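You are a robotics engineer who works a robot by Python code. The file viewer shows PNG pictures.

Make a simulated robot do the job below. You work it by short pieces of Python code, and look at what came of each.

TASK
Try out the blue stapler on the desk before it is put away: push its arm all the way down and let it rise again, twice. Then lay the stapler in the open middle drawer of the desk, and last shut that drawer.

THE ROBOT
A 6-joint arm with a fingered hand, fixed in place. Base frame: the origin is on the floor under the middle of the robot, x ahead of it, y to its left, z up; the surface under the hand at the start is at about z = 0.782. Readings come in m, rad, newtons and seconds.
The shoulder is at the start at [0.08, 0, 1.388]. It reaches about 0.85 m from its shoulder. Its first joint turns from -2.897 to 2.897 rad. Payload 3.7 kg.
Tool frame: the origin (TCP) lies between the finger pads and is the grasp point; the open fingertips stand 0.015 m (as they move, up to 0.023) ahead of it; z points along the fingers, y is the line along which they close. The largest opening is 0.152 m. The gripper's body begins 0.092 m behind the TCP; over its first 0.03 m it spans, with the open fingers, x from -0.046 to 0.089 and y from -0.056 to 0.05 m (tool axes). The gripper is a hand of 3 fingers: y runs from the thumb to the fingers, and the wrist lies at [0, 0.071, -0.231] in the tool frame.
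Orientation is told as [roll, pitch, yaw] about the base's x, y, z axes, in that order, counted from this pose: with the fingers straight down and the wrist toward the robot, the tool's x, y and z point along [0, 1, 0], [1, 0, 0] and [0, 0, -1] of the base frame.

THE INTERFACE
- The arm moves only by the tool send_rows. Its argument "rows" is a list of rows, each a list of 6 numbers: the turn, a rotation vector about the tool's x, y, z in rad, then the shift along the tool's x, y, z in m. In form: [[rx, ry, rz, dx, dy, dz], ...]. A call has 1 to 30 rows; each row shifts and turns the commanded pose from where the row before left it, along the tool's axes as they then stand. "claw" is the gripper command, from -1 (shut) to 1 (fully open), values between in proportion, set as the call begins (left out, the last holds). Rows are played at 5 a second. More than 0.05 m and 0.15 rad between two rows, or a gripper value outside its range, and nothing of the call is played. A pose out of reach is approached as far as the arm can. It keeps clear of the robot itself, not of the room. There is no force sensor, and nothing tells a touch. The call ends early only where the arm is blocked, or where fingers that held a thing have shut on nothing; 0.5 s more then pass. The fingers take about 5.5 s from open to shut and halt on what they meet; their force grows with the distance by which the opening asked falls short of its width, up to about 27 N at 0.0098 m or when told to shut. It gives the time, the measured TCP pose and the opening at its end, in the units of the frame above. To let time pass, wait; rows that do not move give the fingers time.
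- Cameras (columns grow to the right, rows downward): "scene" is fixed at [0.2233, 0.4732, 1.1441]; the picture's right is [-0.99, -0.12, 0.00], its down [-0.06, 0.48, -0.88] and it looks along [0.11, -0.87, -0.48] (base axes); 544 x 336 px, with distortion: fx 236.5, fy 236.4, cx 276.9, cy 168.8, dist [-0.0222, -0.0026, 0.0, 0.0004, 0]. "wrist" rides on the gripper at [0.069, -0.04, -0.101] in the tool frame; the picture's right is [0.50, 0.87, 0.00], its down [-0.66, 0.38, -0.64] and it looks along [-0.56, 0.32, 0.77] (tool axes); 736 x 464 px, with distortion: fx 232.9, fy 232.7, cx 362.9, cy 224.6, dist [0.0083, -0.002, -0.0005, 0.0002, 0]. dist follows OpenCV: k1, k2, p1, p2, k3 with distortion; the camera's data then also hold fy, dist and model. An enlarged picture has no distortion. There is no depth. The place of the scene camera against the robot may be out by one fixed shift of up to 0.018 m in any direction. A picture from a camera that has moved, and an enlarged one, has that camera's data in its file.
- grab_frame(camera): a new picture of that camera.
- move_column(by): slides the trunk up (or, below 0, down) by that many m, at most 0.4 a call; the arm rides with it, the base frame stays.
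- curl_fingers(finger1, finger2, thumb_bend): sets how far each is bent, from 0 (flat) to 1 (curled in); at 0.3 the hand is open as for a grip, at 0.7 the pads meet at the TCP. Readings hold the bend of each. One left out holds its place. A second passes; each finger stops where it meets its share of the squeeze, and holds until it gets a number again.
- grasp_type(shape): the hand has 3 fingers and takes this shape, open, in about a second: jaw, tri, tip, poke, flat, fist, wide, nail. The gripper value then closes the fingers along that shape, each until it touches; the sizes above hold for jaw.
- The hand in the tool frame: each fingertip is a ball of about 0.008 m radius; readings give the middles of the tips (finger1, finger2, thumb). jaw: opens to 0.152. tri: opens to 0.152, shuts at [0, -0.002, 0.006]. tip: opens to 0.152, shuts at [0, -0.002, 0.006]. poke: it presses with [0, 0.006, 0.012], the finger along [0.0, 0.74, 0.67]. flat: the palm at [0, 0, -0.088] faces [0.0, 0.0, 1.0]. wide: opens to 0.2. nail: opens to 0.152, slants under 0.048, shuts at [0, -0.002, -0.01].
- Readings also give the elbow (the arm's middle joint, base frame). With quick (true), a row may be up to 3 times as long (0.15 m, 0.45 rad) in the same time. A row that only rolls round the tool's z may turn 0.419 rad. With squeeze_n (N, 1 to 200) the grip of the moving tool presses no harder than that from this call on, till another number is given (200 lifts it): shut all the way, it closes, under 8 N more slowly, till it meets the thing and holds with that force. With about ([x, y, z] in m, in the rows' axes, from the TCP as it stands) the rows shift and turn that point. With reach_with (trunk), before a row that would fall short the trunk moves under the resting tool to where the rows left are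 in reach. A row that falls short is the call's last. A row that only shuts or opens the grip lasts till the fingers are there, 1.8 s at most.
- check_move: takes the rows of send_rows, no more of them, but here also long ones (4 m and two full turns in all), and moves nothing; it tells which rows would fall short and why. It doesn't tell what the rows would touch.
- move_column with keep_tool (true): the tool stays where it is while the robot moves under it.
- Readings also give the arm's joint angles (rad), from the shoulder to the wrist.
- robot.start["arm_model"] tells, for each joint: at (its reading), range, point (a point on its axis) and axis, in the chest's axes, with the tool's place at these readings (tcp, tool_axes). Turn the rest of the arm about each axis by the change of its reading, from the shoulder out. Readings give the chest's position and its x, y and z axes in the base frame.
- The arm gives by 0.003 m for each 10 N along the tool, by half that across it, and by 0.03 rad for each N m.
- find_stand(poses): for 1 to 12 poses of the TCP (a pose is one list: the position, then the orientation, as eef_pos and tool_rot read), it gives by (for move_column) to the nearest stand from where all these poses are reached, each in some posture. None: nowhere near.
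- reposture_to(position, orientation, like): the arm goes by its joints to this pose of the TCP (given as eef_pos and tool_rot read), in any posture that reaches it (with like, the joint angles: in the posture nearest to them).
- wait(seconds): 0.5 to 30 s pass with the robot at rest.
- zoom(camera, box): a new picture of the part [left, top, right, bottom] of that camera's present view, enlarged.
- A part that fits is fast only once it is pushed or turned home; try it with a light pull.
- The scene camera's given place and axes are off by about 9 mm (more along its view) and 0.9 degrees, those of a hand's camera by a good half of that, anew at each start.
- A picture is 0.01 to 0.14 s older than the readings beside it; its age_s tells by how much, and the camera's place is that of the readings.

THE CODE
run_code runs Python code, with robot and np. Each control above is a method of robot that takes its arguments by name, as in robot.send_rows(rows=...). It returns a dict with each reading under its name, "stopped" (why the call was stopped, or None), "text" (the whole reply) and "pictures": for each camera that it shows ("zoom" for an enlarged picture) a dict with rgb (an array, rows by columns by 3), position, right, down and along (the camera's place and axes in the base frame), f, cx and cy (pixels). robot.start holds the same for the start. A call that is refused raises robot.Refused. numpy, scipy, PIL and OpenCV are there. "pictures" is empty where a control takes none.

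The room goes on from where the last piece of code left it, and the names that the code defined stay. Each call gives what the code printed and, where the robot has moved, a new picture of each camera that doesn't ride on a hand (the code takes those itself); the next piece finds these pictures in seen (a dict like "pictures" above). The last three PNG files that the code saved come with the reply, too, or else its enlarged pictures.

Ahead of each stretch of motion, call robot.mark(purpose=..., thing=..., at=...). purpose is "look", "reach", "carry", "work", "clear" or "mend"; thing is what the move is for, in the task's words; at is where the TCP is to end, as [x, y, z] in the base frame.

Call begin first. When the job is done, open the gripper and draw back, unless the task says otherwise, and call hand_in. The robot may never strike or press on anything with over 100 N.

Request:
begin()

```text
The code runs in /workdir/runs/start0.
time: 0.0
eef_pos: [0.4332, -0.4151, 1.0268]
tool_rot: [0.001, 0.0, 0.001]
finger_gap: 0.152
shape: jaw
bend: [0.3, 0.3, 0.3]
fingertips: [[0.073, 0.0411, 0.0053], [-0.0729, 0.0418, 0.0058], [-0.0001, -0.0834, 0.0052]]
joint angles: [0.773, 1.223, 0.0, 0.302, -0.518, -2.011, -0.88]
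elbow: [0.3144, -0.2309, 1.3067]
trunk travel left (down, up): [-0.748, 0.092]
chest position: [0.0, -0.0002, 1.3881]
chest axes: [[1.0, -0.0002, 0.0], [0.0002, 1.0, 0.0002], [0.0, -0.0002, 1.0]]
at 0 s; pictures: scene
```

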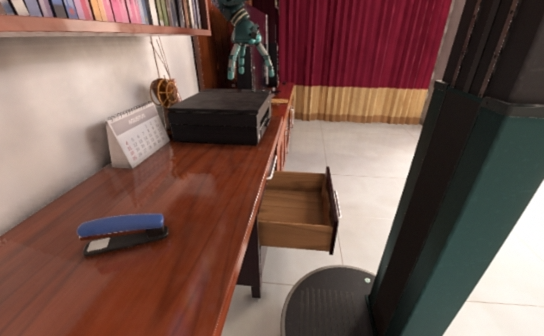

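```python
import json
from PIL import Image
s=robot.start
for k,v in s.items():
    if k!='pictures': print(k,':',v)
for c,p in s['pictures'].items():
    print(c,{k:(v if k!='rgb' else v.shape) for k,v in p.items()})
def save(p,name,sc=1):
    im=Image.fromarray(np.asarray(p['rgb']).astype(np.uint8))
    if sc!=1: im=im.resize((int(im.width*sc),int(im.height*sc)),Image.LANCZOS)
    im.save(name)
sc0=robot.grab_frame(camera='scene')['pictures']['scene']; save(sc0,'s.png',2.5)
w0=robot.grab_frame(camera='wrist')['pictures']['wrist']; save(w0,'w.png',1.6)
print({k:(v if k!='rgb' else v.shape) for k,v in w0.items()})
z=robot.zoom(camera='scene',box=[65,190,185,270])
z_st=z['pictures']['zoom']; save(z_st,'z.png')
print({k:(v if k!='rgb' else v.shape) for k,v in z_st.items()})
```

```text
stopped : None
text : time: 0.0
eef_pos: [0.4332, -0.4151, 1.0268]
tool_rot: [0.001, 0.0, 0.001]
finger_gap: 0.152
shape: jaw
bend: [0.3, 0.3, 0.3]
fingertips: [[0.073, 0.0411, 0.0053], [-0.0729, 0.0418, 0.0058], [-0.0001, -0.0834, 0.0052]]
joint angles: [0.773, 1.223, 0.0, 0.302, -0.518, -2.011, -0.88]
elbow: [0.3144, -0.2309, 1.3067]
trunk travel left (down, up): [-0.748, 0.092]
chest position: [0.0, -0.0002, 1.3881]
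chest axes: [[1.0, -0.0002, 0.0], [0.0002, 1.0, 0.0002], [0.0, -0.0002, 1.0]]
time : 0.0
eef_pos : [0.4332, -0.4151, 1.0268]
tool_rot : [0.001, 0.0, 0.001]
finger_gap : 0.152
shape : jaw
bend : [0.3, 0.3, 0.3]
fingertips : [[0.073, 0.0411, 0.0053], [-0.0729, 0.0418, 0.0058], [-0.0001, -0.0834, 0.0052]]
joint angles : [0.773, 1.223, 0.0, 0.302, -0.518, -2.011, -0.88]
elbow : [0.3144, -0.2309, 1.3067]
trunk travel left (down, up) : [-0.748, 0.092]
chest position : [0.0, -0.0002, 1.3881]
chest axes : [[1.0, -0.0002, 0.0], [0.0002, 1.0, 0.0002], [0.0, -0.0002, 1.0]]
arm_model : {'at': [0.77301, 1.2233, 0.0, 0.30264, -0.51871, -2.0101, -0.87982], 'range': [[-2.86234, 2.86234], [-1.15192, 2.16421], [0.0, 0.0], [0.03491, 2.56563], [-2.86234, 2.86234], [-2.00713, 0.95993], [-3.00197, 3.00197]], 'point': [[0.08, 0.0002, 0.0983], [0.08, 0.0002, 0.0001], [0.1489, -0.067, -0.0348], [0.3182, -0.2322, -0.0832], [0.377, -0.2895, -0.1219], [0.5042, -0.4137, -0.1299], [0.4592, -0.4137, -0.1835]], 'axis': [[0.0, -0.0002, -1.0], [-0.6983, -0.7158, 0.0001], [0.0, 0.0, 0.0], [-0.6983, -0.7158, 0.0001], [0.7151, -0.6976, -0.0447], [-0.5905, -0.6371, 0.4954], [-0.6427, -0.0001, -0.7661]], 'slides': [False, False, False, False, False, False, False], 'tcp': [0.4335, -0.4137, -0.3605], 'tool_axes': [[0.0002, 1.0, -0.0002], [1.0, -0.0002, 0.0001], [0.0001, -0.0002, -1.0]]}
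scene {'position': array([0.2233, 0.4732, 1.1441]), 'right': array([-0.9923, -0.1242,  0.    ]), 'down': array([-0.0596,  0.4758, -0.8775]), 'along': array([ 0.109 , -0.8707, -0.4795]), 'f': 236.5, 'cx': 276.9, 'cy': 168.8, 'fy': 236.4, 'dist': array([-0.0222, -0.0026,  0.    ,  0.0004,  0.    ]), 'model': 'radial', 'age_s': 0.06, 'rgb': (336, 544, 3)}
wrist {'position': array([ 0.3929, -0.3458,  1.1287]), 'right': array([0.8657, 0.5006, 0.0013]), 'down': array([ 0.3825, -0.6631,  0.6435]), 'along': array([ 0.323 , -0.5566, -0.7654]), 'f': 232.9, 'cx': 362.9, 'cy': 224.6, 'fy': 232.7, 'dist': array([ 0.0083, -0.002 , -0.0005,  0.0002,  0.    ]), 'model': 'radial', 'age_s': 0.037, 'rgb': (464, 736, 3)}
{'position': array([ 0.3929, -0.3458,  1.1287]), 'right': array([0.8657, 0.5006, 0.0013]), 'down': array([ 0.3825, -0.6631,  0.6435]), 'along': array([ 0.323 , -0.5566, -0.7654]), 'f': 232.9, 'cx': 362.9, 'cy': 224.6, 'fy': 232.7, 'dist': array([ 0.0083, -0.002 , -0.0005,  0.0002,  0.    ]), 'model': 'radial', 'age_s': 0.037, 'rgb': (464, 736, 3)}
{'position': array([0.2233, 0.4732, 1.1441]), 'right': array([-0.9923, -0.1242,  0.    ]), 'down': array([-0.0596,  0.4758, -0.8775]), 'along': array([ 0.109 , -0.8707, -0.4795]), 'f': 951.0, 'cx': 895.5, 'cy': -85.5, 'age_s': 0.06, 'rgb': (333, 544, 3)}
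at 0 s; pictures: s.png, w.png, z.png
```

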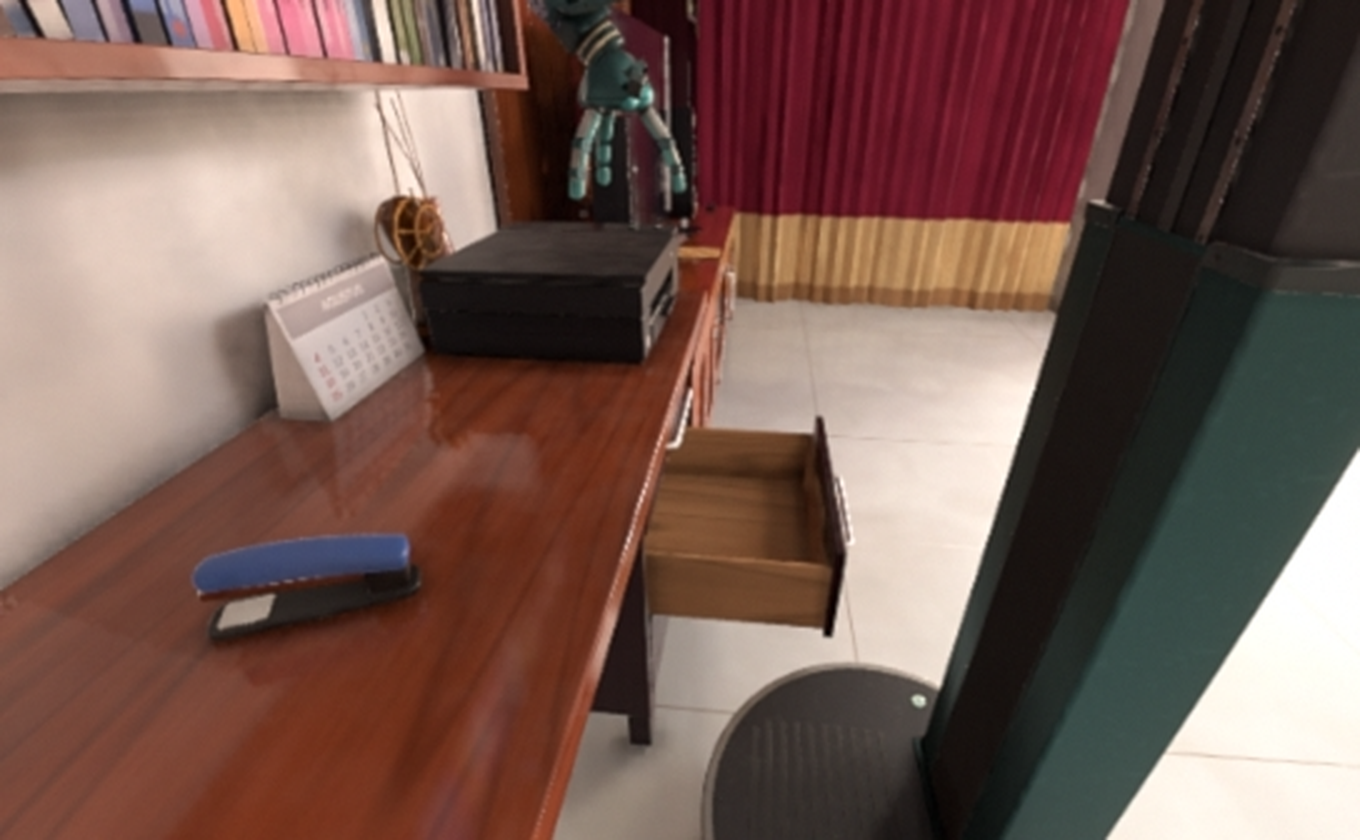

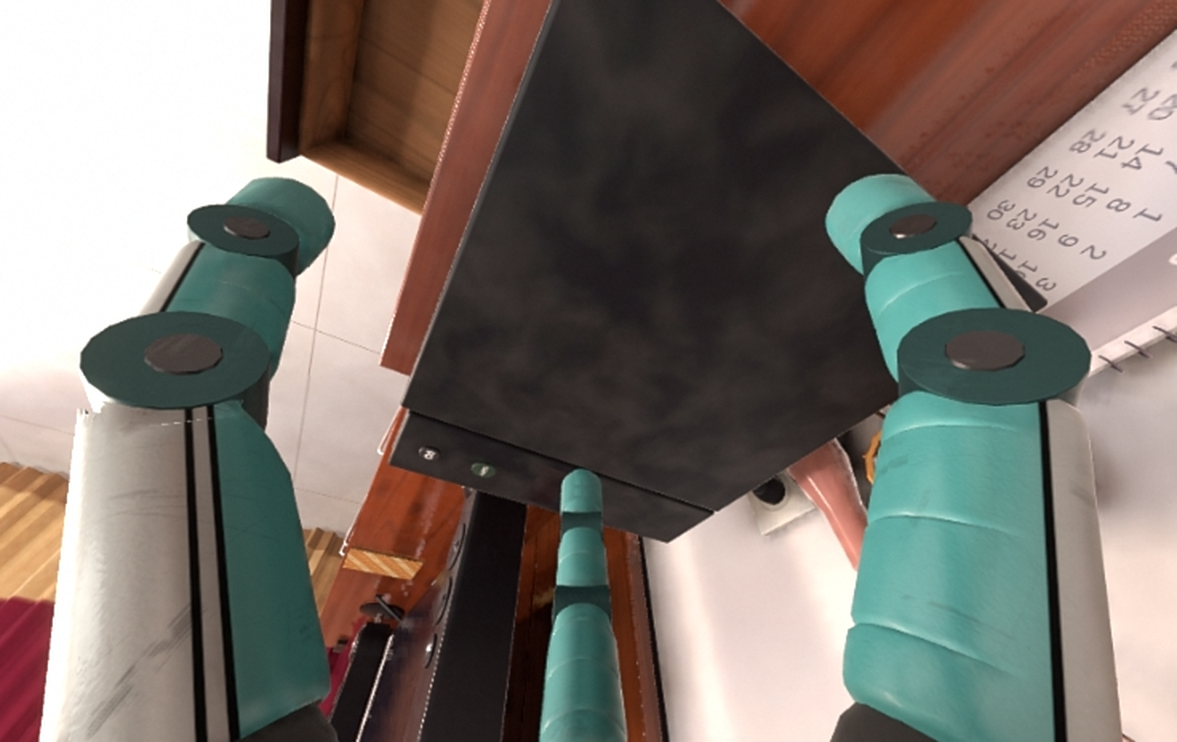

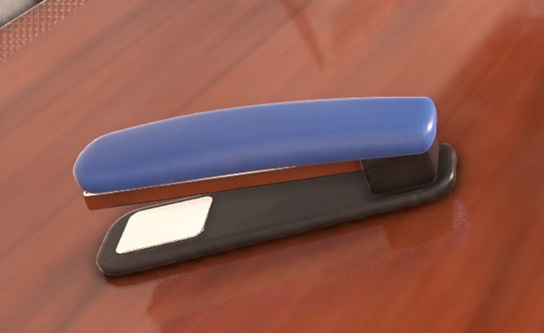

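```python
import cv2
from scipy.spatial.transform import Rotation as Rot
np.set_printoptions(precision=4,suppress=True,linewidth=160)
def ray(p,u,v):
    K=np.array([[p['f'],0,p['cx']],[0,p.get('fy',p['f']),p['cy']],[0,0,1.]])
    d=np.array(p.get('dist',np.zeros(5)),float)
    x,y=cv2.undistortPoints(np.array([[[u,v]]],float),K,d)[0,0]
    r=x*np.array(p['right'])+y*np.array(p['down'])+np.array(p['along'])
    return np.array(p['position']),r/np.linalg.norm(r)
def onz(p,u,v,z):
    o,r=ray(p,u,v); return o+r*(z-o[2])/r[2]
def onax(p,u,v,ax,val):
    o,r=ray(p,u,v); return o+r*(val-o[ax])/r[ax]
def proj(p,X):
    X=np.atleast_2d(np.array(X,float))-p['position']
    C=np.stack([X@p['right'],X@p['down'],X@p['along']],1)
    K=np.array([[p['f'],0,p['cx']],[0,p.get('fy',p['f']),p['cy']],[0,0,1.]])
    d=np.array(p.get('dist',np.zeros(5)),float)
    return cv2.projectPoints(C,np.zeros(3),np.zeros(3),K,d)[0][:,0]
def tri(*obs):
    A=np.zeros((3,3));b=np.zeros(3);rs=[]
    for p,u,v in obs:
        o,r=ray(p,u,v);M=np.eye(3)-np.outer(r,r);A+=M;b+=M@o;rs.append((o,M))
    X=np.linalg.solve(A,b)
    return X,[round(float(np.linalg.norm(M@(X-o))),4) for o,M in rs]
def zoom(cam,box,name,sc=2):
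    p=robot.zoom(camera=cam,box=box)['pictures']['zoom']; save(p,name,sc); return p
zd=zoom('scene',[230,145,400,260],'a.png',2.5)
zh=zoom('scene',[160,0,320,155],'b.png',3)
zs=zoom('scene',[72,200,176,264],'c.png',2.5)
print(zd['rgb'].shape,zh['rgb'].shape,zs['rgb'].shape)
```

```text
(333, 544, 3) (333, 544, 3) (333, 544, 3)
at 0 s; pictures: a.png, b.png, c.png
```

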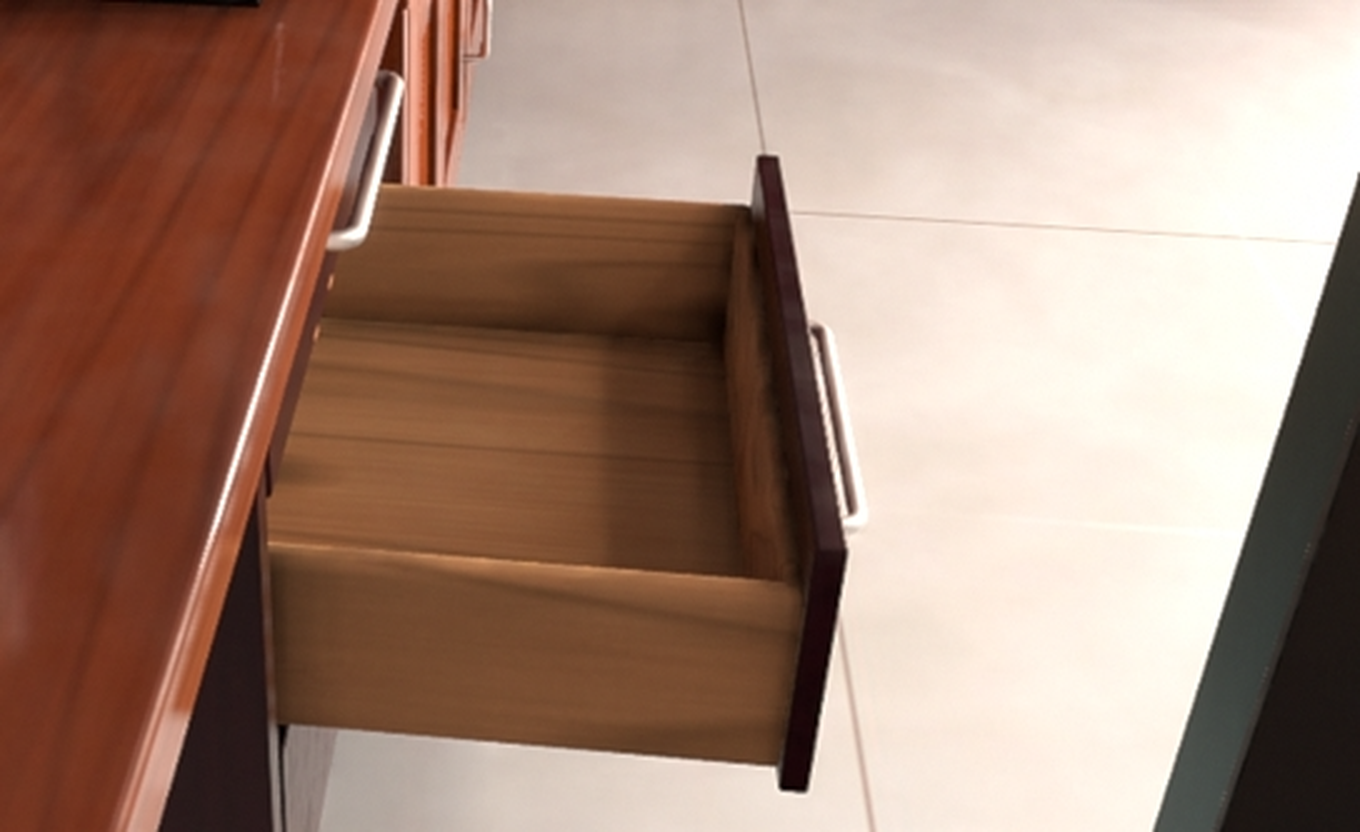

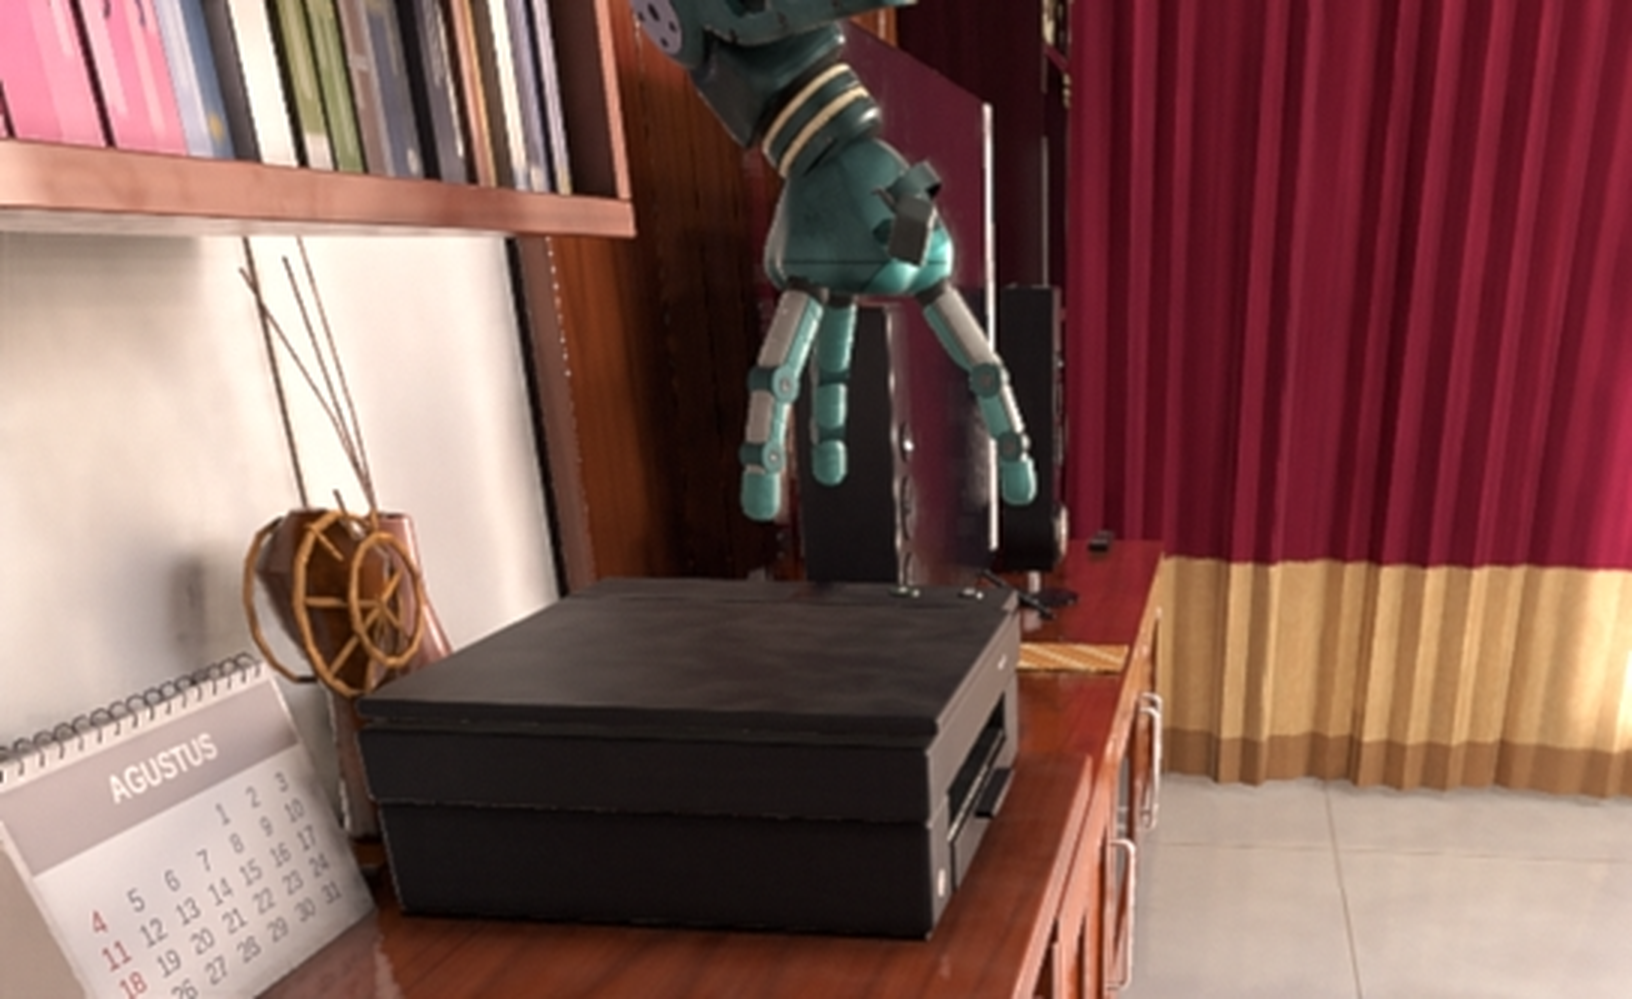

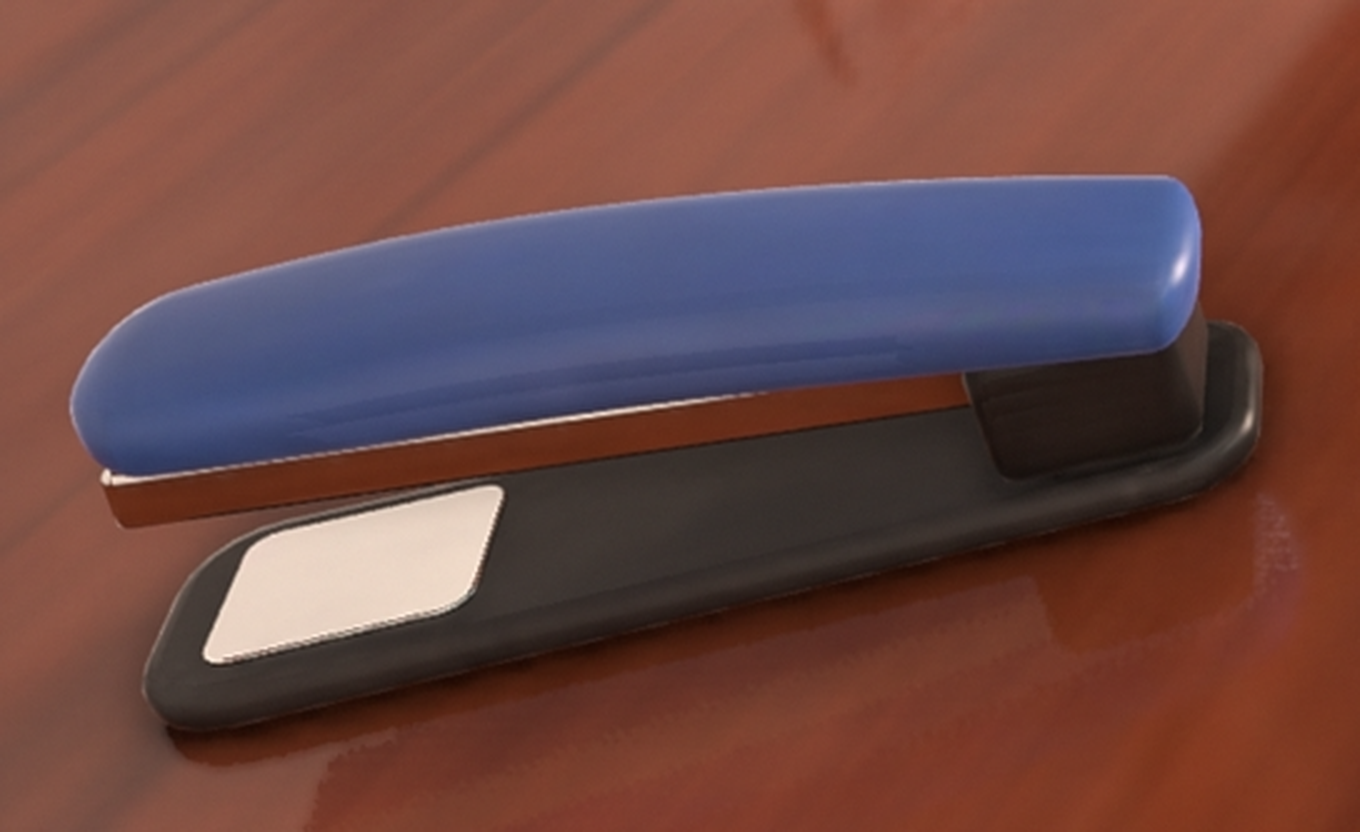

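```python
R0=np.array([[0,1,0],[1,0,0],[0,0,-1.]]).T
def Rof(rpy): return Rot.from_euler('xyz',rpy).as_matrix()@R0
def rpyof(R): return Rot.from_matrix(R@R0.T).as_euler('xyz')
def px(u,v,s): return ((u+.5)/s-.5,(v+.5)/s-.5)
P=np.array(s['eef_pos']);R=Rof(s['tool_rot'])
tips=P+np.array(s['fingertips'])@R.T
print(tips); print((proj(zh,tips)+.5)*3-.5)
print('wrist',proj(w0,tips)*1.6)
# drawer front far top corner
print('drawer front far top outer',tri((zd,*px(778,156,2.5)),(w0,*px(267,158,1.6))))
print('drawer front far top inner',tri((zd,*px(758,156,2.5)),(w0,*px(278,163,1.6))))
print('desk far corner',tri((zh,*px(1090,757,3)),(w0,*px(381,366,1.6))))
print('printer far front top',tri((zh,*px(1016,590,3)),(w0,*px(390,464,1.6))))
print('printer far back top',tri((zh,*px(603,579,3)),(w0,*px(667,543,1.6))))
print('drawer inner floor corner',tri((zd,*px(722,342,2.5)),(w0,*px(347,140,1.6))))
print('drawer side top far',tri((zd,*px(748,206,2.5)),(w0,*px(301,155,1.6))))
for n,(u,v) in dict(basefrontnear=(175,730),baserearnear=(1240,475),mid=(700,610)).items():
    print(n,onz(zs,*px(u,v,2.5),0.782))
for n,(u,v) in dict(a1=(203,662),a2=(470,600),a3=(505,485),a4=(250,540),rearfar=(1240,325)).items():
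    print(n,onz(zs,*px(u,v,2.5),0.792))
for u,v in [(535,838),(600,640),(660,450),(705,300)]:
    print('edge',onz(sc0,*px(u,v,2.5),0.782))
for u,v in [(0,590),(270,410),(430,352),(643,362),(283,418),(333,420),(425,352)]:
    print('x',onz(sc0,*px(u,v,2.5),0.782))
```

```text
[[ 0.4742 -0.3421  1.0216]
 [ 0.4751 -0.488   1.0209]
 [ 0.3498 -0.4153  1.0216]]
[[ 778.2015  532.9749]
 [ 844.2875  498.0764]
 [1028.1611  517.4214]]
wrist [[835.1204 217.1891]
 [580.3207 470.8783]
 [327.3906 221.4371]]
drawer front far top outer (array([ 0.0825, -0.6647,  0.5525]), [0.0038, 0.0038])
drawer front far top inner (array([ 0.0965, -0.6638,  0.5524]), [0.0045, 0.0045])
desk far corner (array([ 0.3387, -0.7054,  0.8017]), [0.0039, 0.0039])
printer far front top (array([ 0.3922, -0.6697,  0.9368]), [0.0037, 0.0037])
printer far back top (array([ 0.7262, -0.7005,  0.9258]), [0.0065, 0.0065])
drawer inner floor corner (array([ 0.11  , -0.6555,  0.3888]), [0.0029, 0.0029])
drawer side top far (array([ 0.1016, -0.6588,  0.5109]), [0.0028, 0.0028])
basefrontnear [0.629  0.2112 0.782 ]
baserearnear [0.4975 0.1421 0.782 ]
mid [0.5666 0.1799 0.782 ]
a1 [0.6243 0.2065 0.792 ]
a2 [0.5936 0.1905 0.792 ]
a3 [0.6062 0.168  0.792 ]
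a4 [0.6373 0.1837 0.792 ]
rearfar [0.5086 0.1182 0.792 ]
edge [0.3333 0.31   0.782 ]
edge [0.3332 0.1687 0.782 ]
edge [ 0.3359 -0.113   0.782 ]
edge [ 0.3467 -0.7117  0.782 ]
x [0.8638 0.19   0.782 ]
x [ 0.876  -0.1491  0.782 ]
x [ 0.7656 -0.3717  0.782 ]
x [ 0.4085 -0.3725  0.782 ]
x [ 0.8413 -0.1304  0.782 ]
x [ 0.7712 -0.1336  0.782 ]
x [ 0.7739 -0.3707  0.782 ]
at 0 s; pictures: none, as the robot has not moved
```

```python
from scipy.optimize import least_squares
am=s['arm_model']
q0=np.array(am['at']);rng=np.array(am['range']);pts=np.array(am['point']);axs=np.array(am['axis'])
def fk(q,cz=1.3881):
    Rm=np.eye(3);t=np.zeros(3);J=[]
    for i in range(7):
        J.append(Rm@pts[i]+t)
        if i==2: continue
        Ri=Rot.from_rotvec(axs[i]/np.linalg.norm(axs[i])*(q[i]-q0[i])).as_matrix()
        t=Rm@(pts[i]-Ri@pts[i])+t;Rm=Rm@Ri
    off=np.array([0,0,cz])
    return Rm@np.array(am['tcp'])+t+off,Rm@np.array(am['tool_axes']).T,np.array(J)+off
idx=[0,1,3,4,5,6]
def ik(P,R,qi,cz=1.3881):
    def f(x):
        q=np.zeros(7);q[idx]=x;p,r,_=fk(q,cz)
        return np.r_[p-P,0.3*Rot.from_matrix(r@R.T).as_rotvec()]
    lo=rng[idx,0]-0.005;hi=rng[idx,1]+0.005
    r=least_squares(f,np.clip(np.array(qi)[idx],lo+1e-4,hi-1e-4),bounds=(lo,hi))
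    q=np.zeros(7);q[idx]=r.x
    return q,np.linalg.norm(r.fun)
print(fk(q0))
b=onax(zh,*px(505,237,3),0,0.87);print('shelf back',b)
print('shelf front',onax(zh,*px(634,235,3),1,b[1]))
for x in (0.6,0.65,0.7): print(x,onax(sc0,*px(0,80,2.5),0,x),onax(zh,*px(634,235,3),0,x))
def track(wps,qi,n=10,show=True):
    q=qi
    for (Pa,ea,ca),(Pb,eb,cb) in zip(wps[:-1],wps[1:]):
        for k in range(1,n+1):
            t=k/n
            Pp=np.array(Pa)*(1-t)+np.array(Pb)*t;e=np.radians(np.array(ea)*(1-t)+np.array(eb)*t);c=ca*(1-t)+cb*t
            q,err=ik(Pp,Rof(e),q,c)
            J=fk(q,c)[2]
            if show: print(Pp.round(2),np.degrees(e).round(),q[idx].round(2),'err',round(err,3),'elb',J[3].round(2),'wr',J[5].round(2))
    return q
for yaw in (-62,118):
    print(yaw)
    track([(P,[0,0,0],1.388),([0.58,0.17,0.88],[0,0,yaw],1.388)],q0)
```

```text
(array([ 0.4335, -0.4137,  1.0276]), array([[ 0.0002,  1.    ,  0.0001],
       [ 1.    , -0.0002, -0.0002],
       [-0.0002,  0.0001, -1.    ]]), array([[ 0.08  ,  0.0002,  1.4864],
       [ 0.08  ,  0.0002,  1.3882],
       [ 0.1489, -0.067 ,  1.3533],
       [ 0.3182, -0.2322,  1.3049],
       [ 0.377 , -0.2895,  1.2662],
       [ 0.5042, -0.4137,  1.2582],
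       [ 0.4592, -0.4137,  1.2046]]))
shelf back [ 0.87   -0.9192  1.1699]
shelf front [ 0.7555 -0.9192  1.1711]
0.6 [0.6    0.1968 1.1599] [ 0.6    -0.5124  1.1632]
0.65 [0.65   0.1601 1.162 ] [ 0.65   -0.6432  1.1658]
0.7 [0.7    0.1235 1.1641] [ 0.7    -0.7741  1.1683]
-62
[ 0.45 -0.36  1.01] [ 0.  0. -6.] [ 0.69  1.31  0.03 -0.39 -1.95 -0.62] err 0.012 elb [ 0.34 -0.22  1.33] wr [ 0.53 -0.37  1.24]
[ 0.46 -0.3   1.  ] [  0.   0. -12.] [ 0.61  1.27  0.03 -0.27 -2.   -0.42] err 0.024 elb [ 0.36 -0.19  1.32] wr [ 0.56 -0.33  1.22]
[ 0.48 -0.24  0.98] [  0.   0. -19.] [ 0.52  1.24  0.03 -0.13 -2.01 -0.2 ] err 0.034 elb [ 0.37 -0.16  1.31] wr [ 0.58 -0.28  1.2 ]
[ 0.49 -0.18  0.97] [  0.   0. -25.] [ 0.42  1.21  0.03  0.01 -2.01  0.02] err 0.039 elb [ 0.38 -0.13  1.3 ] wr [ 0.6  -0.23  1.18]
[ 0.51 -0.12  0.95] [  0.   0. -31.] [ 0.32  1.18  0.03  0.16 -1.98  0.23] err 0.041 elb [ 0.39 -0.1   1.29] wr [ 0.61 -0.17  1.17]
[ 0.52 -0.06  0.94] [  0.   0. -37.] [ 0.21  1.16  0.03  0.29 -1.91  0.43] err 0.039 elb [ 0.4  -0.07  1.28] wr [ 0.62 -0.12  1.15]
[ 0.54 -0.01  0.92] [  0.   0. -43.] [ 0.11  1.13  0.03  0.41 -1.81  0.61] err 0.034 elb [ 0.4  -0.03  1.28] wr [ 0.63 -0.06  1.14]
[0.55 0.05 0.91] [  0.   0. -50.] [ 0.    1.11  0.03  0.51 -1.68  0.78] err 0.024 elb [ 0.4  -0.    1.27] wr [ 0.63 -0.    1.13]
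[0.57 0.11 0.89] [  0.   0. -56.] [-0.1   1.1   0.03  0.6  -1.54  0.93] err 0.011 elb [0.4  0.03 1.26] wr [0.62 0.05 1.12]
[0.58 0.17 0.88] [  0.   0. -62.] [-0.2   1.    0.24  0.67 -1.48  1.13] err 0.003 elb [0.38 0.06 1.23] wr [0.61 0.11 1.11]
118
[ 0.45 -0.36  1.01] [ 0.  0. 12.] [ 0.67  1.14  0.4  -0.57 -2.01 -1.  ] err 0.024 elb [ 0.33 -0.2   1.28] wr [ 0.54 -0.36  1.23]
[ 0.46 -0.3   1.  ] [ 0.  0. 24.] [ 0.55  1.01  0.58 -0.62 -2.01 -1.13] err 0.043 elb [ 0.34 -0.16  1.24] wr [ 0.57 -0.3   1.21]
[ 0.48 -0.24  0.98] [ 0.  0. 35.] [ 0.43  0.81  0.92 -0.68 -2.01 -1.3 ] err 0.05 elb [ 0.33 -0.11  1.18] wr [ 0.57 -0.22  1.18]
[ 0.49 -0.18  0.97] [ 0.  0. 47.] [ 0.3   0.65  1.19 -0.72 -2.01 -1.43] err 0.043 elb [ 0.3  -0.07  1.14] wr [ 0.55 -0.15  1.17]
[ 0.51 -0.12  0.95] [ 0.  0. 59.] [ 0.15  0.57  1.3  -0.74 -2.01 -1.49] err 0.029 elb [ 0.29 -0.03  1.12] wr [ 0.55 -0.07  1.17]
[ 0.52 -0.06  0.94] [ 0.  0. 71.] [ 0.    0.55  1.34 -0.74 -2.01 -1.53] err 0.01 elb [0.29 0.   1.11] wr [ 0.55 -0.    1.16]
[ 0.54 -0.01  0.92] [ 0.  0. 83.] [-0.14  0.55  1.3  -0.73 -1.96 -1.55] err 0.0 elb [0.29 0.03 1.12] wr [0.55 0.06 1.15]
[0.55 0.05 0.91] [ 0.  0. 94.] [-0.26  0.59  1.18 -0.71 -1.84 -1.56] err 0.0 elb [0.29 0.06 1.12] wr [0.55 0.12 1.14]
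[0.57 0.11 0.89] [  0.   0. 106.] [-0.37  0.65  1.   -0.7  -1.69 -1.56] err 0.0 elb [0.3  0.08 1.14] wr [0.55 0.18 1.13]
[0.58 0.17 0.88] [  0.   0. 118.] [-0.46  0.78  0.71 -0.7  -1.48 -1.53] err 0.0 elb [0.32 0.12 1.17] wr [0.55 0.23 1.11]
at 0 s; pictures: none, as the robot has not moved
```

```python
za=zoom('scene',[0,0,230,141],'a.png',2.5)
zb=zoom('scene',[40,140,300,336],'b.png',2.5)
im=np.asarray(zb['rgb']).astype(float)[:,:,2]
im=np.clip((cv2.GaussianBlur(im,(0,0),1)-10)*3,0,255).astype(np.uint8)
Image.fromarray(im).resize((1360,832)).save('c.png')
```

```text
at 0 s; pictures: a.png, b.png, c.png
```

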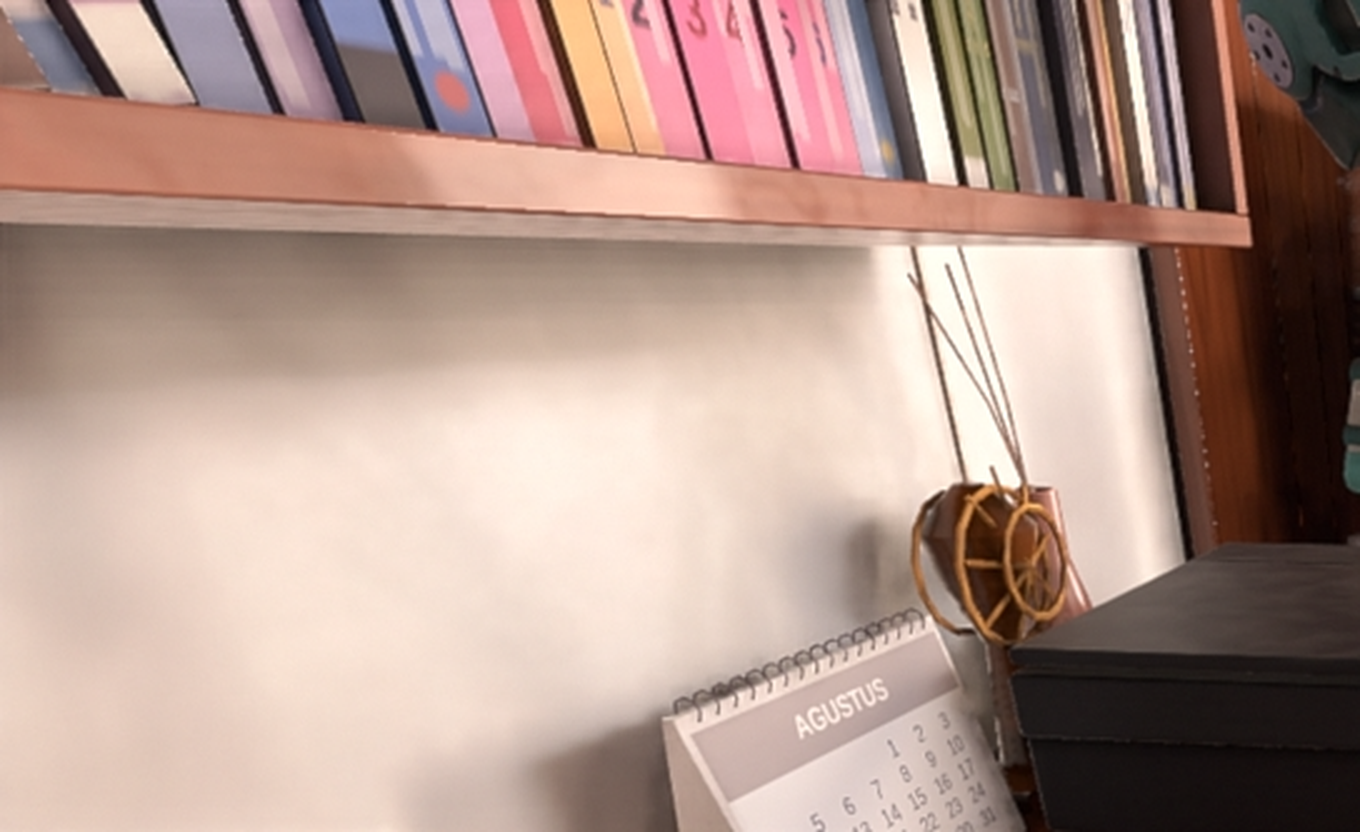

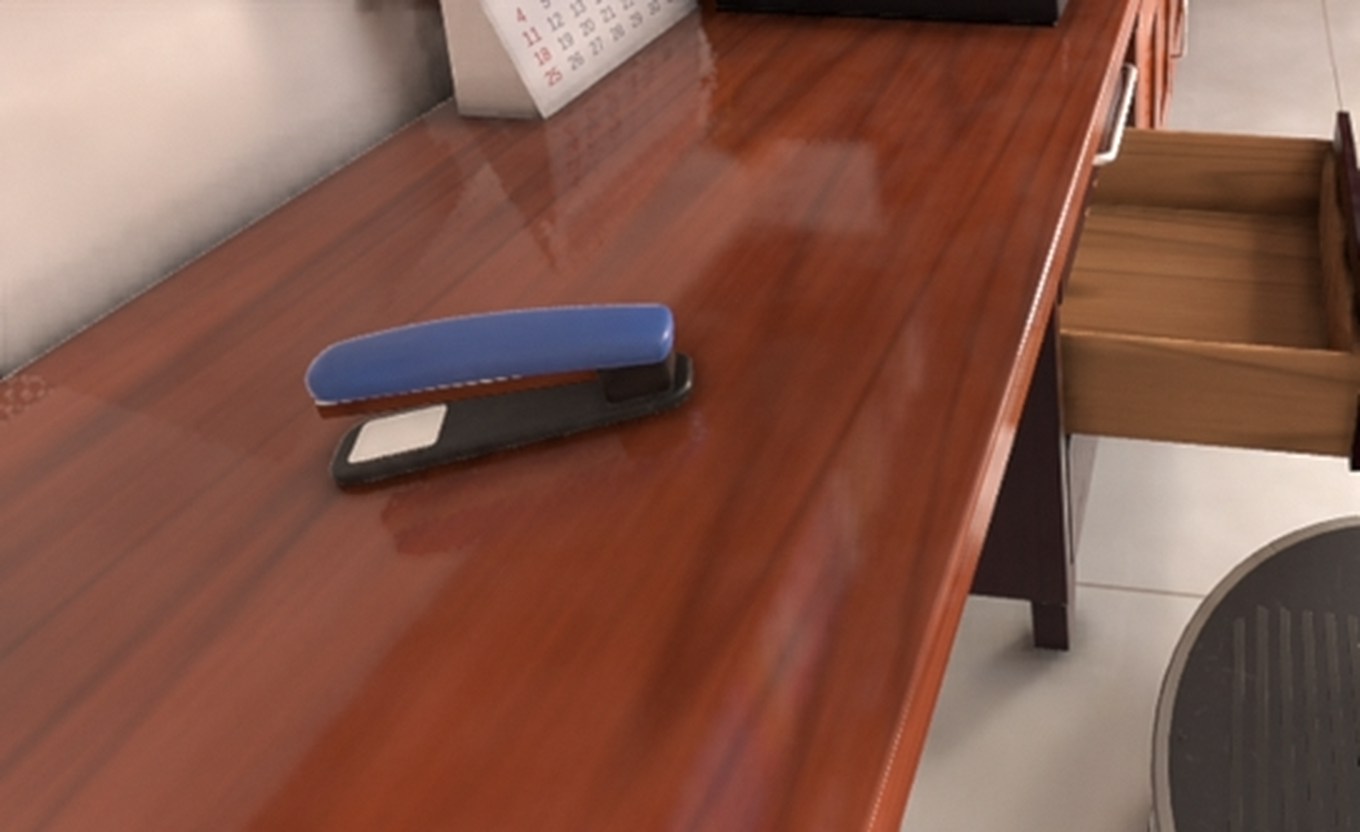

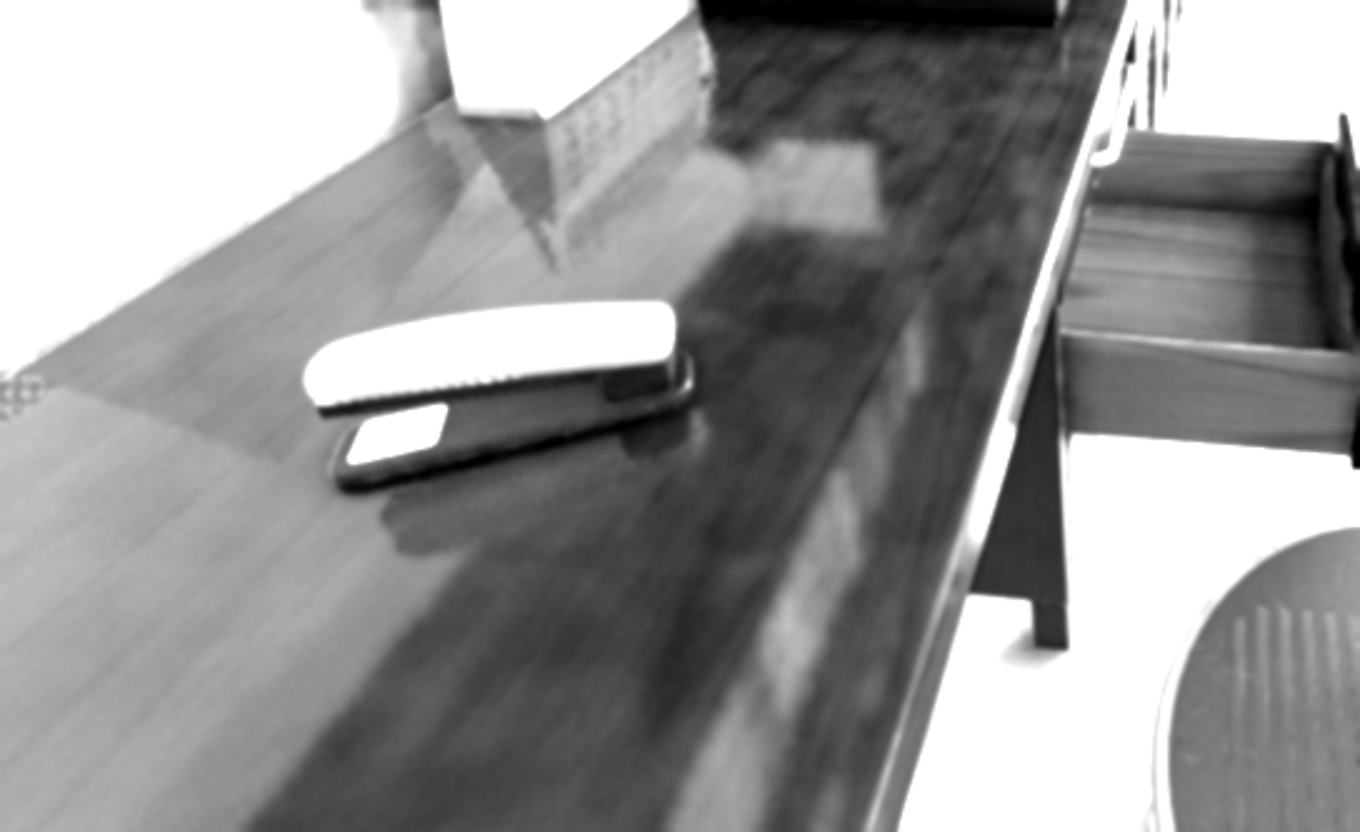

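```python
zm=2*0.782-1.155
for n,(u,v) in dict(back1=(250,828),back2=(745,230),front1=(665,828),front2=(830,478),front3=(915,305)).items():
    print(n,onz(zb,*px(u,v,2.5),zm))
# stapler profile in its mid-plane
ang=np.radians(27.7);u_=np.array([np.cos(ang),np.sin(ang),0]);n_=np.array([-np.sin(ang),np.cos(ang),0])
c_=np.array([0.6153,0.187,0.782])
def onpl(p,u,v,c,n):
    o,r=ray(p,u,v);return o+r*((c-o)@n)/(r@n)
for nme,(u,v,off) in dict(nose=(72,405,0),t1=(165,295,-.008),t2=(400,237,-.008),t3=(700,192,-.008),t4=(1170,177,-.008),bf=(125,475,.014),br=(1160,350,.014),mag=(122,527,.009),magr=(965,405,.009)).items():
    X=onpl(zs,*px(u,v,2.5),c_+off*n_,n_);print(nme,X,'along',round((X-c_)@u_,4),'h',round(X[2]-.782,4))
q=track([(P,[0,0,0],1.388),([0.50,0.0,0.97],[0,-15,-45],1.388),([0.615,0.187,0.88],[0,0,-62],1.3)],q0,n=5)
print()
q=track([([0.57,0.165,0.82],[0,0,-62],1.3),([0.5,0.1,0.9],[0,0,-75],1.3),([0.22,-0.45,0.85],[0,0,-180],1.3),([0.22,-0.48,0.42],[0,0,-180],1.05)],q,n=5)
print()
q=track([([0.22,-0.48,0.42],[0,0,-180],1.05),([0.2,-0.48,0.6],[0,0,-180],1.05),([0.0,-0.48,0.58],[-30,0,-180],1.05)],q,n=4)
```

```text
back1 [0.8645 0.2079 0.409 ]
back2 [ 0.8673 -0.4993  0.409 ]
front1 [0.5845 0.1729 0.409 ]
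front2 [ 0.5921 -0.1239  0.409 ]
front3 [ 0.5946 -0.3792  0.409 ]
nose [0.6356 0.1976 0.8338] along 0.0229 h 0.0518
t1 [0.6281 0.1847 0.8442] along 0.0102 h 0.0622
t2 [0.6011 0.1705 0.8462] along -0.0202 h 0.0642
t3 [0.5664 0.1523 0.8434] along -0.0594 h 0.0614
t4 [0.5098 0.1226 0.8279] along -0.1233 h 0.0459
bf [0.6209 0.2058 0.8298] along 0.0137 h 0.0478
br [0.5033 0.144  0.8105] along -0.1192 h 0.0285
mag [0.6287 0.2042 0.8169] along 0.0199 h 0.0349
magr [0.5325 0.1537 0.8044] along -0.0888 h 0.0224
[ 0.45 -0.33  1.02] [ 0. -3. -9.] [ 0.68  1.31  0.03 -0.33 -1.97 -0.55] err 0.033 elb [ 0.34 -0.21  1.33] wr [ 0.54 -0.37  1.24]
[ 0.46 -0.25  1.  ] [  0.  -6. -18.] [ 0.56  1.27  0.03 -0.15 -2.01 -0.26] err 0.065 elb [ 0.37 -0.18  1.32] wr [ 0.57 -0.31  1.22]
[ 0.47 -0.17  0.99] [  0.  -9. -27.] [ 0.41  1.24  0.03  0.04 -2.    0.07] err 0.092 elb [ 0.39 -0.13  1.31] wr [ 0.61 -0.23  1.2 ]
[ 0.49 -0.08  0.98] [  0. -12. -36.] [ 0.22  1.21  0.03  0.2  -1.92  0.42] err 0.109 elb [ 0.4  -0.07  1.3 ] wr [ 0.63 -0.13  1.18]
[0.5  0.   0.97] [  0. -15. -45.] [ 0.02  1.19  0.03  0.3  -1.77  0.78] err 0.112 elb [ 0.41 -0.    1.29] wr [ 0.64 -0.01  1.17]
[0.52 0.04 0.95] [  0. -12. -48.] [-0.05  1.2   0.03  0.38 -1.74  0.88] err 0.089 elb [0.41 0.02 1.28] wr [0.65 0.03 1.16]
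[0.55 0.07 0.93] [  0.  -9. -52.] [-0.1   1.22  0.03  0.45 -1.69  0.97] err 0.065 elb [0.41 0.03 1.27] wr [0.65 0.06 1.15]
[0.57 0.11 0.92] [  0.  -6. -55.] [-0.14  1.23  0.03  0.52 -1.63  1.04] err 0.041 elb [0.41 0.05 1.25] wr [0.65 0.08 1.14]
[0.59 0.15 0.9 ] [  0.  -3. -59.] [-0.18  1.24  0.03  0.6  -1.57  1.11] err 0.017 elb [0.41 0.06 1.24] wr [0.64 0.1  1.13]
[0.62 0.19 0.88] [  0.   0. -62.] [-0.22  1.15  0.24  0.67 -1.6   1.24] err 0.004 elb [0.4  0.07 1.19] wr [0.64 0.12 1.11]

[0.56 0.15 0.84] [  0.   0. -65.] [-0.17  1.14  0.03  0.67 -1.49  1.13] err 0.031 elb [0.4  0.05 1.19] wr [0.62 0.09 1.05]
[0.54 0.14 0.85] [  0.   0. -67.] [-0.15  1.16  0.03  0.68 -1.53  1.17] err 0.05 elb [0.4  0.05 1.19] wr [0.63 0.08 1.06]
[0.53 0.13 0.87] [  0.   0. -70.] [-0.12  1.17  0.03  0.68 -1.56  1.21] err 0.069 elb [0.41 0.04 1.2 ] wr [0.64 0.07 1.07]
[0.51 0.11 0.88] [  0.   0. -72.] [-0.09  1.19  0.03  0.68 -1.6   1.25] err 0.087 elb [0.41 0.03 1.21] wr [0.64 0.05 1.08]
[0.5 0.1 0.9] [  0.   0. -75.] [-0.07  1.21  0.03  0.69 -1.64  1.29] err 0.104 elb [0.41 0.02 1.21] wr [0.65 0.04 1.09]
[ 0.44 -0.01  0.89] [  0.   0. -96.] [ 0.24  1.14  0.03  0.71 -1.64  1.33] err 0.155 elb [ 0.4  -0.08  1.19] wr [ 0.62 -0.13  1.05]
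[ 0.39 -0.12  0.88] [   0.    0. -117.] [ 0.61  1.09  0.03  0.71 -1.65  1.31] err 0.176 elb [ 0.34 -0.18  1.17] wr [ 0.52 -0.31  1.03]
[ 0.33 -0.23  0.87] [   0.    0. -138.] [ 0.97  1.08  0.03  0.71 -1.62  1.3 ] err 0.165 elb [ 0.26 -0.26  1.17] wr [ 0.38 -0.44  1.02]
[ 0.28 -0.34  0.86] [   0.    0. -159.] [ 1.24  1.1   0.03  0.72 -1.51  1.36] err 0.13 elb [ 0.18 -0.3   1.18] wr [ 0.25 -0.51  1.03]
[ 0.22 -0.45  0.85] [   0.    0. -180.] [ 1.43  1.13  0.03  0.74 -1.32  1.47] err 0.079 elb [ 0.13 -0.32  1.19] wr [ 0.16 -0.54  1.05]
[ 0.22 -0.46  0.76] [   0.    0. -180.] [ 1.43  1.07  0.03  0.76 -1.24  1.41] err 0.062 elb [ 0.12 -0.31  1.12] wr [ 0.16 -0.53  0.97]
[ 0.22 -0.46  0.68] [   0.    0. -180.] [ 1.43  1.02  0.03  0.78 -1.17  1.35] err 0.044 elb [ 0.12 -0.31  1.05] wr [ 0.15 -0.51  0.89]
[ 0.22 -0.47  0.59] [   0.    0. -180.] [ 1.43  0.96  0.03  0.81 -1.09  1.29] err 0.024 elb [ 0.12 -0.3   0.98] wr [ 0.15 -0.49  0.81]
[ 0.22 -0.47  0.51] [   0.    0. -180.] [ 1.43  0.91  0.03  0.84 -1.02  1.22] err 0.002 elb [ 0.12 -0.29  0.92] wr [ 0.15 -0.48  0.74]
[ 0.22 -0.48  0.42] [   0.    0. -180.] [ 1.42  0.77  0.24  0.82 -1.03  1.27] err 0.018 elb [ 0.12 -0.26  0.83] wr [ 0.15 -0.46  0.66]

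[ 0.22 -0.48  0.46] [   0.    0. -180.] [ 1.44  0.71  0.54  0.74 -1.24  1.45] err 0.0 elb [ 0.11 -0.25  0.81] wr [ 0.14 -0.48  0.7 ]
[ 0.21 -0.48  0.51] [   0.    0. -180.] [ 1.45  0.61  0.9   0.7  -1.45  1.63] err 0.0 elb [ 0.11 -0.22  0.79] wr [ 0.14 -0.48  0.74]
[ 0.2  -0.48  0.55] [   0.    0. -180.] [ 1.46  0.59  1.11  0.69 -1.6   1.74] err 0.0 elb [ 0.1  -0.22  0.79] wr [ 0.13 -0.48  0.79]
[ 0.2  -0.48  0.6 ] [   0.    0. -180.] [ 1.47  0.6   1.26  0.7  -1.73  1.84] err 0.0 elb [ 0.1  -0.22  0.79] wr [ 0.13 -0.48  0.83]
[ 0.15 -0.48  0.6 ] [  -7.    0. -180.] [ 1.57  0.7   1.05  0.72 -1.81  1.77] err 0.0 elb [ 0.08 -0.25  0.81] wr [ 0.08 -0.51  0.82]
[ 0.1  -0.48  0.59] [ -15.    0. -180.] [ 1.66  0.86  0.69  0.69 -1.81  1.65] err 0.0 elb [ 0.05 -0.28  0.85] wr [ 0.03 -0.54  0.81]
[ 0.05 -0.48  0.58] [ -22.    0. -180.] [ 1.75  1.06  0.24  0.63 -1.73  1.5 ] err 0.018 elb [ 0.03 -0.31  0.91] wr [-0.02 -0.55  0.81]
[ 0.   -0.48  0.58] [ -30.    0. -180.] [ 1.82  1.06  0.24  0.58 -1.81  1.49] err 0.05 elb [ 0.   -0.3   0.91] wr [-0.06 -0.54  0.81]
at 0 s; pictures: none, as the robot has not moved
```

```python
rng[3,0]=0.26
def Rst(tilt,ang=np.radians(27.7)):
    u=np.array([np.cos(ang),np.sin(ang),0]);y=np.array([np.sin(ang),-np.cos(ang),0]);t=np.radians(tilt)
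    z=u*np.sin(t)+np.array([0,0,-1.])*np.cos(t)
    return np.stack([np.cross(y,z),y,z],1)
def shelfd(J):
    d=9
    for a,b in ((J[3],J[5]),(J[5],J[6])):
        for t in np.linspace(0,1,12):
            p=a+(b-a)*t;d=min(d,np.hypot(max(0,0.58-p[0]),max(0,1.145-p[2])))
    return d
for tilt in (10,20,25,30,35):
    for Pp in ([0.605,0.18,0.865],[0.605,0.18,0.82],[0.565,0.14,0.90],[0.563,0.16,0.825]):
        q,e=ik(np.array(Pp),Rst(tilt),[-.1,.6,0,1,.6,-1.6,1.3]);J=fk(q)[2]
        print(tilt,Pp,q[idx].round(2),round(e,4),J[5].round(3),round(shelfd(J),3))
PA=np.array([0.575,0.145,0.895]);RA=Rst(28)
qA,e=ik(PA,RA,[-.1,.6,0,1,.6,-1.6,1.3]);print(qA,e)
for t in np.linspace(0,1,11):
    q=q0+(qA-q0)*t;p,r,J=fk(q)
    print(round(t,1),p.round(3),np.degrees(rpyof(r)).round(),J[5].round(3),round(shelfd(J),3),(p+np.array(s['fingertips'])@r.T)[:,2].round(3))
```

```text
10 [0.605, 0.18, 0.865] [-0.19  0.95  0.26  0.73 -1.36  0.99] 0.0012 [0.601 0.099 1.093] 0.036
10 [0.605, 0.18, 0.82] [-0.19  0.88  0.26  0.75 -1.27  0.93] 0.0206 [0.579 0.096 1.056] 0.075
10 [0.565, 0.14, 0.9] [-0.12  0.6   1.1   0.72 -1.78  1.27] 0.0 [0.562 0.059 1.127] 0.025
10 [0.563, 0.16, 0.825] [-0.16  0.67  0.69  0.71 -1.49  1.08] 0.0 [0.56  0.079 1.052] 0.095
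20 [0.605, 0.18, 0.865] [-0.16  0.66  0.82  0.77 -1.46  1.04] 0.0 [0.568 0.081 1.082] 0.064
20 [0.605, 0.18, 0.82] [-0.16  0.82  0.3   0.83 -1.21  0.78] 0.0 [0.568 0.081 1.037] 0.097
20 [0.565, 0.14, 0.9] [-0.09  0.47  1.29  0.78 -1.72  1.19] 0.0 [0.528 0.041 1.117] 0.059
20 [0.563, 0.16, 0.825] [-0.13  0.5   0.96  0.77 -1.47  1.01] 0.0 [0.526 0.061 1.042] 0.117
25 [0.605, 0.18, 0.865] [-0.15  0.58  0.93  0.8  -1.44  1.  ] 0.0 [0.552 0.072 1.074] 0.076
25 [0.605, 0.18, 0.82] [-0.15  0.66  0.6   0.84 -1.27  0.81] 0.0 [0.552 0.072 1.029] 0.117
25 [0.565, 0.14, 0.9] [-0.07  0.41  1.36  0.81 -1.67  1.13] 0.0 [0.512 0.032 1.109] 0.077
25 [0.563, 0.16, 0.825] [-0.12  0.43  1.04  0.81 -1.43  0.95] 0.0 [0.51  0.052 1.034] 0.131
30 [0.605, 0.18, 0.865] [-0.14  0.52  1.01  0.84 -1.4   0.94] 0.0 [0.536 0.064 1.065] 0.092
30 [0.605, 0.18, 0.82] [-0.14  0.58  0.72  0.88 -1.25  0.76] 0.0 [0.536 0.064 1.02 ] 0.133
30 [0.565, 0.14, 0.9] [-0.06  0.36  1.41  0.84 -1.62  1.06] 0.0 [0.496 0.024 1.1  ] 0.096
30 [0.563, 0.16, 0.825] [-0.1   0.38  1.1   0.85 -1.39  0.87] 0.0 [0.494 0.044 1.025] 0.148
35 [0.605, 0.18, 0.865] [-0.13  0.46  1.07  0.88 -1.36  0.87] 0.0 [0.521 0.056 1.054] 0.109
35 [0.605, 0.18, 0.82] [-0.13  0.52  0.79  0.93 -1.22  0.69] 0.0 [0.521 0.056 1.009] 0.148
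35 [0.565, 0.14, 0.9] [-0.04  0.31  1.45  0.88 -1.57  0.99] 0.0 [0.481 0.016 1.089] 0.114
35 [0.563, 0.16, 0.825] [-0.09  0.33  1.13  0.9  -1.34  0.79] 0.0 [0.479 0.036 1.014] 0.166
[-0.0736  0.414   0.      1.3233  0.8236 -1.6103  1.0699] 9.920032848192916e-10
0.0 [ 0.434 -0.414  1.028] [-0. -0. -0.] [ 0.504 -0.414  1.258] 0.076 [1.022 1.022 1.022]
0.1 [ 0.493 -0.381  0.999] [-3. -8. -3.] [ 0.532 -0.372  1.237] 0.048 [0.996 1.003 0.983]
0.2 [ 0.545 -0.34   0.976] [ -3. -15.  -8.] [ 0.555 -0.327  1.217] 0.025 [0.977 0.985 0.949]
0.3 [ 0.588 -0.291  0.957] [ -2. -22. -13.] [ 0.571 -0.28   1.197] 0.009 [0.965 0.969 0.921]
0.4 [ 0.621 -0.236  0.941] [  3. -26. -20.] [ 0.581 -0.232  1.179] 0.0 [0.958 0.951 0.899]
0.5 [ 0.643 -0.176  0.928] [  9. -29. -29.] [ 0.584 -0.184  1.162] 0.0 [0.953 0.933 0.883]
0.6 [ 0.653 -0.113  0.917] [ 16. -28. -38.] [ 0.581 -0.136  1.146] 0.0 [0.949 0.914 0.873]
0.7 [ 0.651 -0.048  0.907] [ 22. -24. -47.] [ 0.572 -0.09   1.131] 0.016 [0.945 0.895 0.868]
0.8 [0.637 0.018 0.9  ] [ 26. -18. -54.] [ 0.557 -0.046  1.119] 0.035 [0.939 0.877 0.87 ]
0.9 [0.612 0.082 0.896] [ 28. -10. -59.] [ 0.537 -0.005  1.108] 0.057 [0.932 0.864 0.877]
1.0 [0.575 0.145 0.895] [ 28.  -0. -62.] [0.512 0.032 1.099] 0.082 [0.925 0.856 0.89 ]
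at 0 s; pictures: none, as the robot has not moved
```

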